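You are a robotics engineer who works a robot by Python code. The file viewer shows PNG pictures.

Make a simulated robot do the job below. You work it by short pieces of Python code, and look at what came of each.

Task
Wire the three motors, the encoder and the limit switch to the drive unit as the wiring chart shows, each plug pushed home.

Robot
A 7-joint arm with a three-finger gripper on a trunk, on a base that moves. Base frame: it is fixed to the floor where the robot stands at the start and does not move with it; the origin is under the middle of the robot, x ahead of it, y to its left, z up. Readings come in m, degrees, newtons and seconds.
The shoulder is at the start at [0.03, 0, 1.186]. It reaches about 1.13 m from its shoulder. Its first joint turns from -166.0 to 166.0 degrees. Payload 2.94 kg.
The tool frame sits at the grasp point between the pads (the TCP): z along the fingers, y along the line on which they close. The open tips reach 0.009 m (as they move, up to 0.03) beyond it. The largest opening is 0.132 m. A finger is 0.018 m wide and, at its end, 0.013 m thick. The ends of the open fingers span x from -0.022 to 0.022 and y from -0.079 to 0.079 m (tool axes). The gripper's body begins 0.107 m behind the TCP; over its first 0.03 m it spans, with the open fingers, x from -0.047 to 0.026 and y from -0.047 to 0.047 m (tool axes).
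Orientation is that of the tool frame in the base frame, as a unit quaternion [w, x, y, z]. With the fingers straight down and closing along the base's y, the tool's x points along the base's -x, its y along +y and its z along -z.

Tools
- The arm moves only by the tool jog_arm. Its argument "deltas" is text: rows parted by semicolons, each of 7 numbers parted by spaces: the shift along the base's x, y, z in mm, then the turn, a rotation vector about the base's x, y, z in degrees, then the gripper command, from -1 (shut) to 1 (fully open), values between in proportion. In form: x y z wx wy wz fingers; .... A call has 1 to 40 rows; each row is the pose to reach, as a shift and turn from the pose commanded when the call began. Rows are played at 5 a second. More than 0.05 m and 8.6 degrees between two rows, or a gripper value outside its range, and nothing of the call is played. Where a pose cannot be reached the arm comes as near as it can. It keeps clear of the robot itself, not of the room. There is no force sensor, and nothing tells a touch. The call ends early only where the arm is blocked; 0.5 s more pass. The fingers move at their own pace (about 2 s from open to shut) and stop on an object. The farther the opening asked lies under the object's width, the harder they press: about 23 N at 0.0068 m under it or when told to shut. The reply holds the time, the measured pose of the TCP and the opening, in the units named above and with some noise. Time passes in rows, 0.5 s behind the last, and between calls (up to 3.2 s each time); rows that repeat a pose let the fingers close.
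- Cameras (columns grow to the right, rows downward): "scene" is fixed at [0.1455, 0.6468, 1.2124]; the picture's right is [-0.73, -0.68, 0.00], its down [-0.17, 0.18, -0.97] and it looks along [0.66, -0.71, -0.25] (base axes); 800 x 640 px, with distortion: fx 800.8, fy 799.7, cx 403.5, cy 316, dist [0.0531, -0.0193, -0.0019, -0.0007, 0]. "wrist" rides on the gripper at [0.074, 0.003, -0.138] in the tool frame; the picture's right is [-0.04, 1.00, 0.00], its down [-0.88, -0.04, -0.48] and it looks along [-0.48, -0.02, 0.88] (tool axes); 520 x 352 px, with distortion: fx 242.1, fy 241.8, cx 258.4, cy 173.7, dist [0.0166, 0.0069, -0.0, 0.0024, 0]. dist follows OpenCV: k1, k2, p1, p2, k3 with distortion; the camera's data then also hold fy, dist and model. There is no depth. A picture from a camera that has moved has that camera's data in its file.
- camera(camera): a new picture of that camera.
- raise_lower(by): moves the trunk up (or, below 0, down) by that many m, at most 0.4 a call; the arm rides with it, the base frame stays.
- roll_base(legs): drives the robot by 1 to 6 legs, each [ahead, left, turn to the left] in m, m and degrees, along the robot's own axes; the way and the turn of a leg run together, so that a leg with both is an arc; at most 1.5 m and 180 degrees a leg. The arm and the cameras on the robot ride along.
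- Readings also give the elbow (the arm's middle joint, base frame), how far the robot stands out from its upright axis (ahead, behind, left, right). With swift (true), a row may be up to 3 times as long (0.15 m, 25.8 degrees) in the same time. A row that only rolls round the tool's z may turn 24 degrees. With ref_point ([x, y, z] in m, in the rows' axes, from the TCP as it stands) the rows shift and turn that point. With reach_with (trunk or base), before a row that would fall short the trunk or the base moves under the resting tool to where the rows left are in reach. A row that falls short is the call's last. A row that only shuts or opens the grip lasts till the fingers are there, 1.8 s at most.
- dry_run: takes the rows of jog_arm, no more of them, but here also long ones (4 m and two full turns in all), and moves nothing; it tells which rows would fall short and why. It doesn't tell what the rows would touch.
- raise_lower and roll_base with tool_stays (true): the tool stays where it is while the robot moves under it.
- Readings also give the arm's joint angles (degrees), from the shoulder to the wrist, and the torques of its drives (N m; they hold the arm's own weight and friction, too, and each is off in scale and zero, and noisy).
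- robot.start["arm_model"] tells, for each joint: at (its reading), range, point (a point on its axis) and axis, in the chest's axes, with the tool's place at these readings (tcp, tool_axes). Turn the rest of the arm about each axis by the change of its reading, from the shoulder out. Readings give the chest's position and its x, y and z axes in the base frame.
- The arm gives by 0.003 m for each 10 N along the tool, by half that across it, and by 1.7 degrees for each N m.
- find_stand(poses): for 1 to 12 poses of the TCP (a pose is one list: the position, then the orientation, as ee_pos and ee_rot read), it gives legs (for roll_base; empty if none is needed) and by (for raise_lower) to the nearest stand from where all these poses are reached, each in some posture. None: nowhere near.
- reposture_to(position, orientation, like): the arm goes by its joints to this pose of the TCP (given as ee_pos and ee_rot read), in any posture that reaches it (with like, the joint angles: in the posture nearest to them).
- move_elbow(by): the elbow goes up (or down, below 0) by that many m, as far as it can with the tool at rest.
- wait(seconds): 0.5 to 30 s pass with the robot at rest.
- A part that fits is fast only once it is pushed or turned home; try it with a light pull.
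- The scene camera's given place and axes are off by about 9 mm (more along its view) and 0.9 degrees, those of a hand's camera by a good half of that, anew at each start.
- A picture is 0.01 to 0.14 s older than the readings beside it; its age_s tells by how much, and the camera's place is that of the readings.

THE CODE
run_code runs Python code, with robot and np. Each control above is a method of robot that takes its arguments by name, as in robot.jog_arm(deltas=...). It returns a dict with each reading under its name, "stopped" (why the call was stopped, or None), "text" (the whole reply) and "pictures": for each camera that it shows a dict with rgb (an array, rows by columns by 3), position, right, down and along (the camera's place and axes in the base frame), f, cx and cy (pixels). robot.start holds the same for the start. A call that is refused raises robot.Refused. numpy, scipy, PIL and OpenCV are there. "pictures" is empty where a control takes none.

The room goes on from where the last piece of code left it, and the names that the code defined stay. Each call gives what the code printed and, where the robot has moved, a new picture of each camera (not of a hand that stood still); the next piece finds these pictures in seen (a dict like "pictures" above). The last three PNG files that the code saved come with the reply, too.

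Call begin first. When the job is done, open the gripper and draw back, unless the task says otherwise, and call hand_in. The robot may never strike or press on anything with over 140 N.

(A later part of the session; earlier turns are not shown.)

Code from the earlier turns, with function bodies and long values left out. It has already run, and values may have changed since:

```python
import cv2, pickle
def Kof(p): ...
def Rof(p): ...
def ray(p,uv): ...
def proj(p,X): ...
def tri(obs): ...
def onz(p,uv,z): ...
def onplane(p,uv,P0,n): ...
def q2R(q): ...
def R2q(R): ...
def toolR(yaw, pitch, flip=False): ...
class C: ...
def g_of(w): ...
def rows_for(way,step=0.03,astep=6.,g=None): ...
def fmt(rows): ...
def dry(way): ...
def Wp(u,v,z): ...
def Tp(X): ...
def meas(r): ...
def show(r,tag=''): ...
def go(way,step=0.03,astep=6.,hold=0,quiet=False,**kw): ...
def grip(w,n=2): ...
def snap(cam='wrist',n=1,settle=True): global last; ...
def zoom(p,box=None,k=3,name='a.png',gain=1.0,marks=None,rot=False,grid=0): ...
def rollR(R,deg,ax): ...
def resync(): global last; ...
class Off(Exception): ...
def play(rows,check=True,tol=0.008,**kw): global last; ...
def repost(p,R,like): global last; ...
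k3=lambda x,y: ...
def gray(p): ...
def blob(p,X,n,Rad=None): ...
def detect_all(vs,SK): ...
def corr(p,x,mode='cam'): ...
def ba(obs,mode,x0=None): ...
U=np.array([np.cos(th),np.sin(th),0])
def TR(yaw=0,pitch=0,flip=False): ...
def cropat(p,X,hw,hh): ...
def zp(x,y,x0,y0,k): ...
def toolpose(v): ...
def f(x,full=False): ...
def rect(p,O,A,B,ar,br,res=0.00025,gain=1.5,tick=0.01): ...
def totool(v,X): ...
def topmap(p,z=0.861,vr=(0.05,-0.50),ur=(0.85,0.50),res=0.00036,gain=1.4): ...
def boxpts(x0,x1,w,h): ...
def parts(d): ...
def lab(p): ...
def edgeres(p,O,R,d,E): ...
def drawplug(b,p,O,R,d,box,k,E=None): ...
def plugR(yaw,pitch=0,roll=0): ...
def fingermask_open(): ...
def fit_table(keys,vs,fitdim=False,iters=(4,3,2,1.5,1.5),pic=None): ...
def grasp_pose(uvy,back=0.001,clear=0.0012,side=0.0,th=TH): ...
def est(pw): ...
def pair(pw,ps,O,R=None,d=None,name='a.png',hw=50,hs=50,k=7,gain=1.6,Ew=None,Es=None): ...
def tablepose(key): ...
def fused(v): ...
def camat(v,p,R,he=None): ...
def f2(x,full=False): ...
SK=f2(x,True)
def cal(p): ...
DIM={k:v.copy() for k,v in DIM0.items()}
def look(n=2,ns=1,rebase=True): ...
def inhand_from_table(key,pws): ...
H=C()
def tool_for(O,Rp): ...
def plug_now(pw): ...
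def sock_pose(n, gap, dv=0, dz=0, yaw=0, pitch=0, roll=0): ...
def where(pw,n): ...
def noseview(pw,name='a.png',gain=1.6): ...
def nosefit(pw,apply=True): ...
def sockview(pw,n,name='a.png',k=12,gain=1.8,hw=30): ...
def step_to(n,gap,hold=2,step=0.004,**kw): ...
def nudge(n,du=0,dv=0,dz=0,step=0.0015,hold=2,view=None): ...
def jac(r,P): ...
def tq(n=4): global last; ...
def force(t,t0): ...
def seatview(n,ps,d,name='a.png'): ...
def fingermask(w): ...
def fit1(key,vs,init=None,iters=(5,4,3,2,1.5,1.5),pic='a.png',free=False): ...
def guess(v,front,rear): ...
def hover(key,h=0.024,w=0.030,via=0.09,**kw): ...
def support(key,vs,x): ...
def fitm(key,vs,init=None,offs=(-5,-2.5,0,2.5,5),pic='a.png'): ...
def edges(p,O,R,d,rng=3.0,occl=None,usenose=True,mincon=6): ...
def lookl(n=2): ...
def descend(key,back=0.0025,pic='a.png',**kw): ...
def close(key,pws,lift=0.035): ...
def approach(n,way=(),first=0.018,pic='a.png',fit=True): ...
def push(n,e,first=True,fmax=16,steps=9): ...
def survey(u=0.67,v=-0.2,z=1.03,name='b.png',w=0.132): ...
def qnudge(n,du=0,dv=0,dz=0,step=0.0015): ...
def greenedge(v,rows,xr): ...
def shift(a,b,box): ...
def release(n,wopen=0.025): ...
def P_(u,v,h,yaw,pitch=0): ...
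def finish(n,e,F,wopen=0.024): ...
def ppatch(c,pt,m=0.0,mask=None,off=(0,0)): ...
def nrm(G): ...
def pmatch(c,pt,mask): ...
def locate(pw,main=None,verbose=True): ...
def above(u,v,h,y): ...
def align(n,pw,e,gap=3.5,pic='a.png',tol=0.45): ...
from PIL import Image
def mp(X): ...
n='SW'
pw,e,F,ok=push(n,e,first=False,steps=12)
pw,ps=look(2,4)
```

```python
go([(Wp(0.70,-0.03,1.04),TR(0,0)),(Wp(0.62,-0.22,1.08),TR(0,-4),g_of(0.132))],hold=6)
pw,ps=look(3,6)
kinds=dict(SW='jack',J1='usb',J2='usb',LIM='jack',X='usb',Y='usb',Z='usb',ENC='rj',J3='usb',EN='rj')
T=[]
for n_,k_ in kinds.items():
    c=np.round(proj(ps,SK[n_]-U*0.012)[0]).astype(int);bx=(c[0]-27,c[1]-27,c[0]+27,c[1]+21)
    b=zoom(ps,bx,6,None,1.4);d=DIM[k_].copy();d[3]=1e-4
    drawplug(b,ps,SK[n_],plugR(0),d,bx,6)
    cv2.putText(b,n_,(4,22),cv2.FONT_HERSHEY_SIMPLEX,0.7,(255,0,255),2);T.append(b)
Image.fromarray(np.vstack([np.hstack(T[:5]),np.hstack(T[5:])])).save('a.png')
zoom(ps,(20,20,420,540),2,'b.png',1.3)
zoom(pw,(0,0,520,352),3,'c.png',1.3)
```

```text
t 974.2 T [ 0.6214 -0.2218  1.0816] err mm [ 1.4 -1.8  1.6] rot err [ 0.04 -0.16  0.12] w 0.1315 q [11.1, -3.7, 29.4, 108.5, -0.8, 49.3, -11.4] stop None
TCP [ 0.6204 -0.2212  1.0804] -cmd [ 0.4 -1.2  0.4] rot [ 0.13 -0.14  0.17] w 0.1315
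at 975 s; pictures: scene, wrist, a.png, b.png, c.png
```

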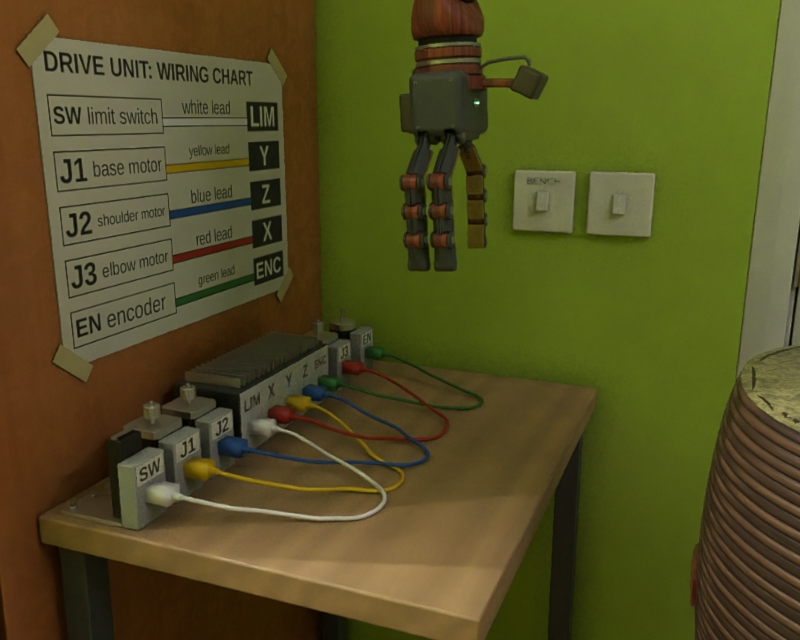

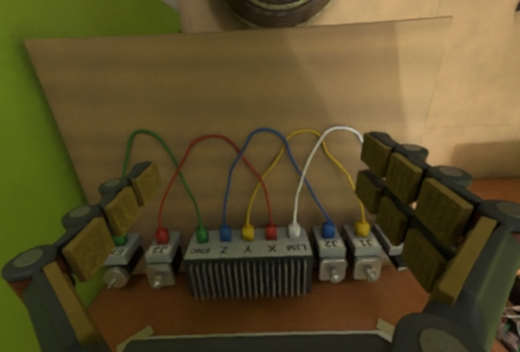

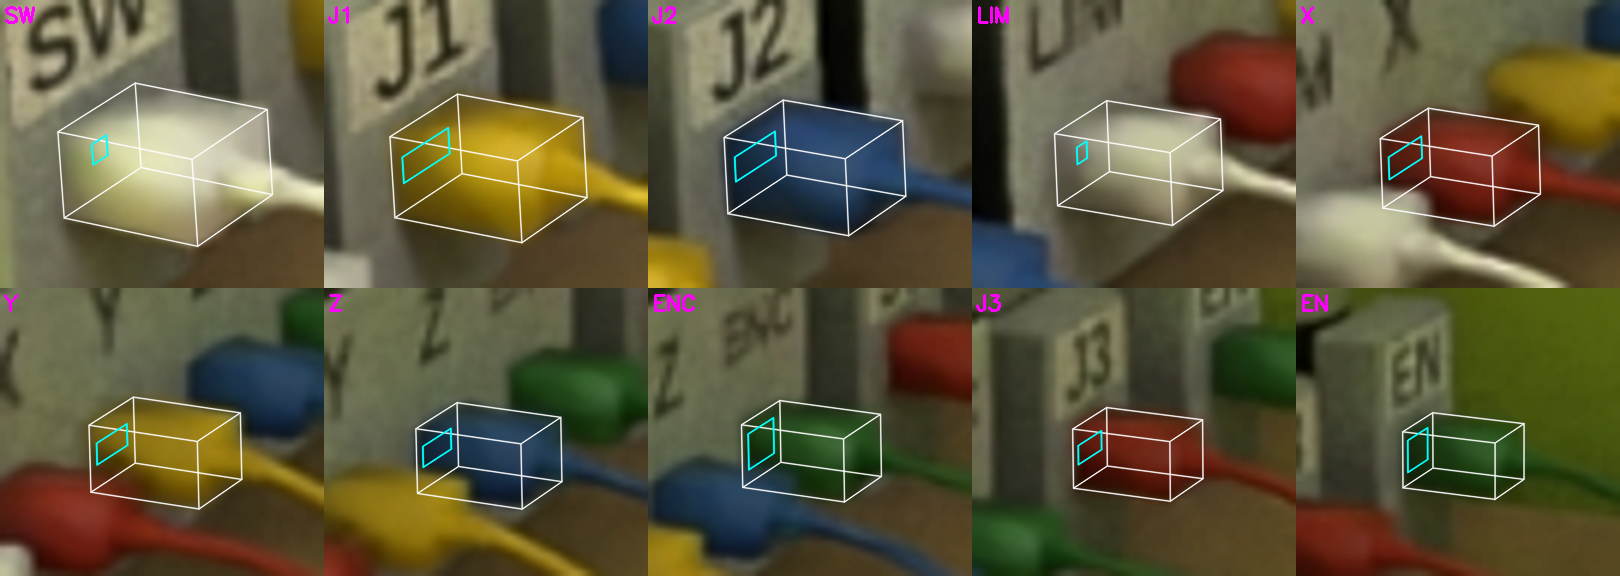

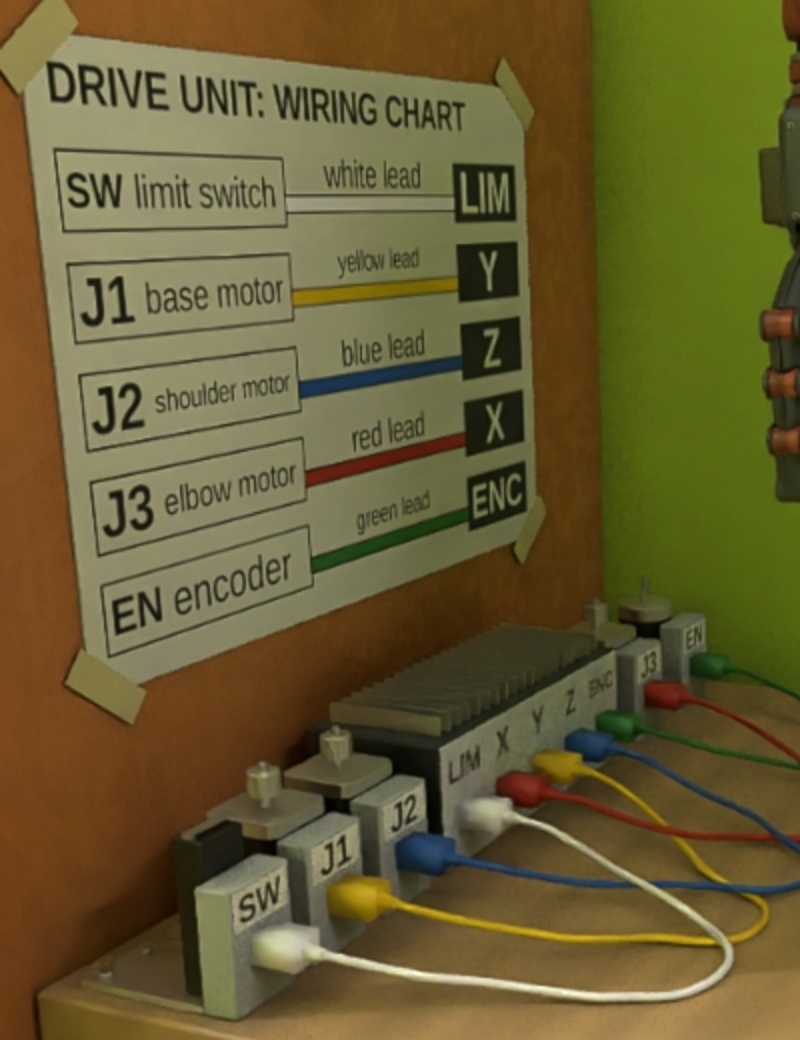

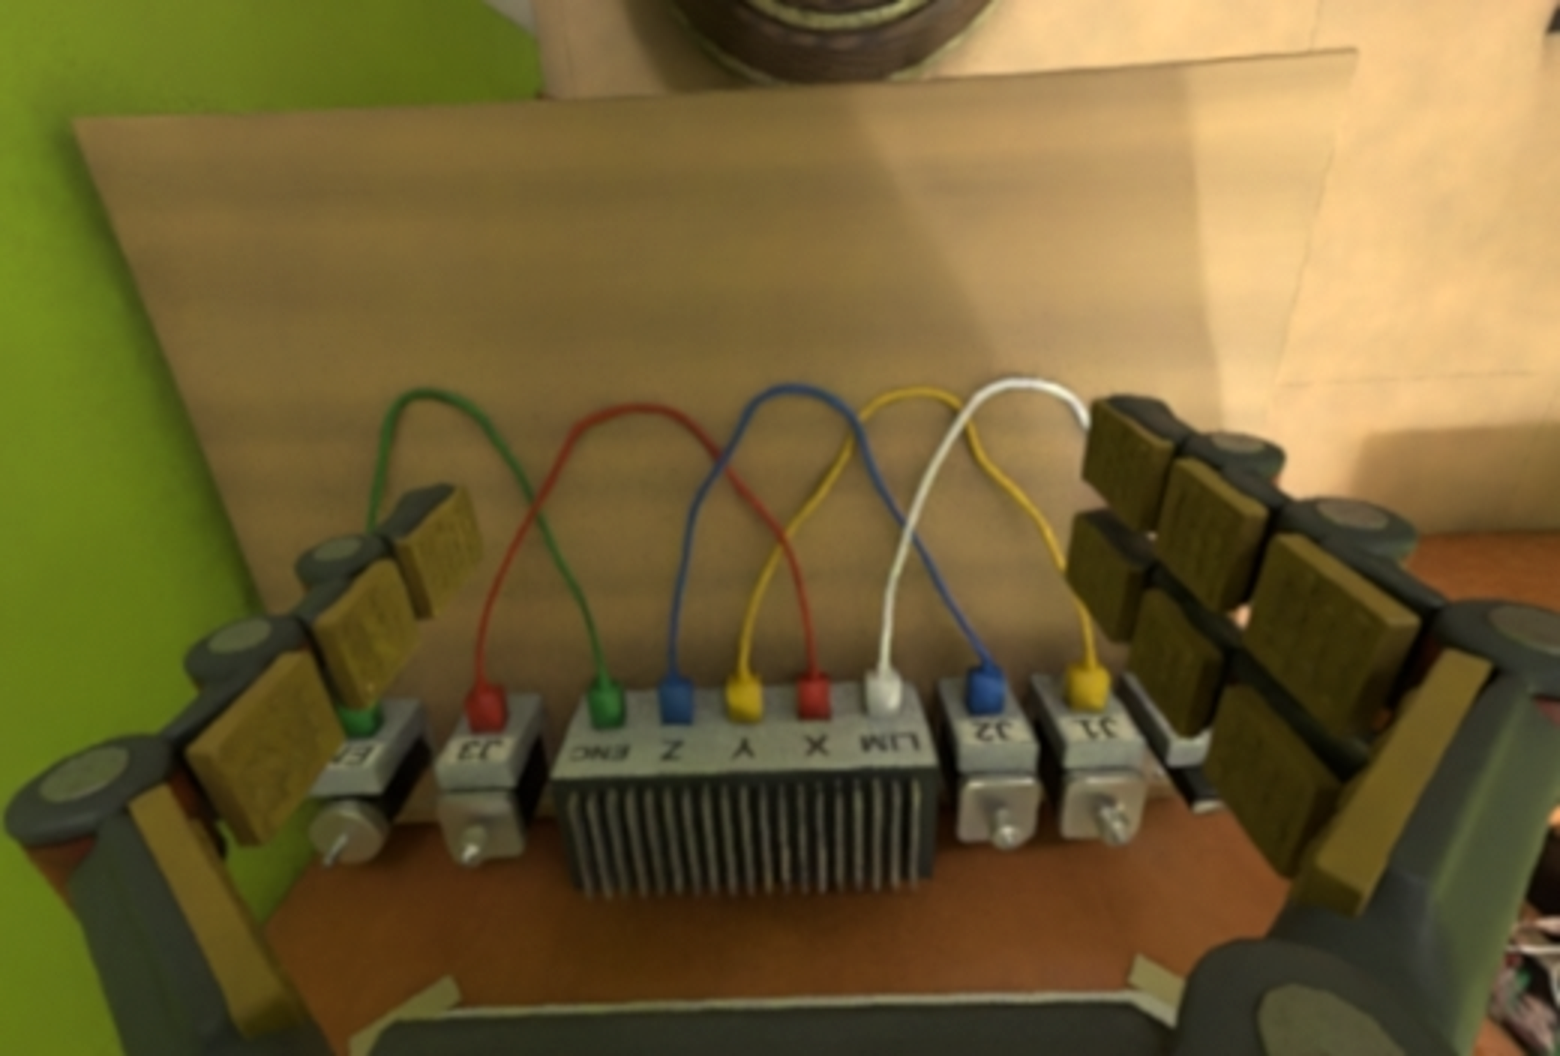

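```python
ps0=ps
robot.wait(seconds=8)
pw,ps=look(1,6)
for n_ in kinds:
    c=np.round(proj(ps,SK[n_]-U*0.014)[0]).astype(int)
    print(n_,np.round(shift(ps0,ps,(c[0]-14,c[1]-10,c[0]+14,c[1]+10)),2))
```

```text
TCP [ 0.6204 -0.2212  1.0804] -cmd [-0.  0. -0.] rot [ 0.03 -0.01  0.  ] w 0.1315
SW [0.01 0.02]
J1 [0.01 0.01]
J2 [-0.01  0.01]
LIM [0.01 0.01]
X [-0.    0.01]
Y [0.03 0.01]
Z [-0.03  0.  ]
ENC [-0.02  0.02]
J3 [ 0.01 -0.01]
EN [ 0.01 -0.01]
at 983 s; pictures: scene, wrist
```

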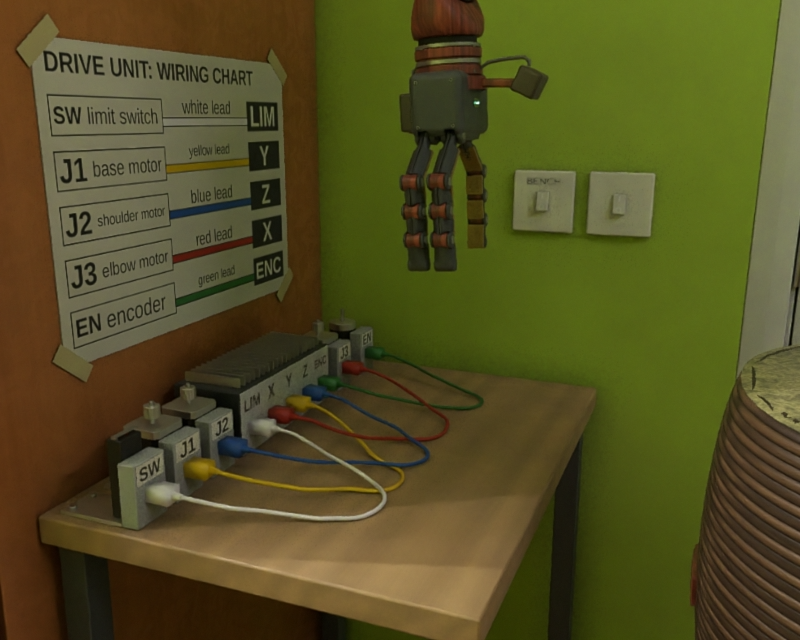

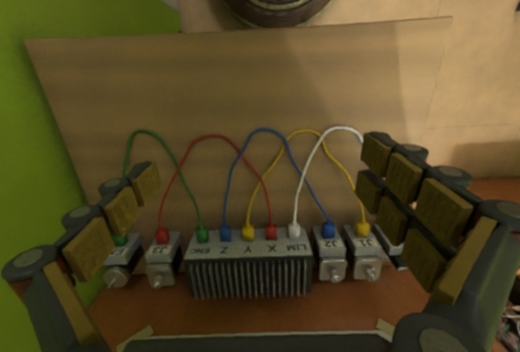

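Request:
hand_in()

```text
Handed in.
```

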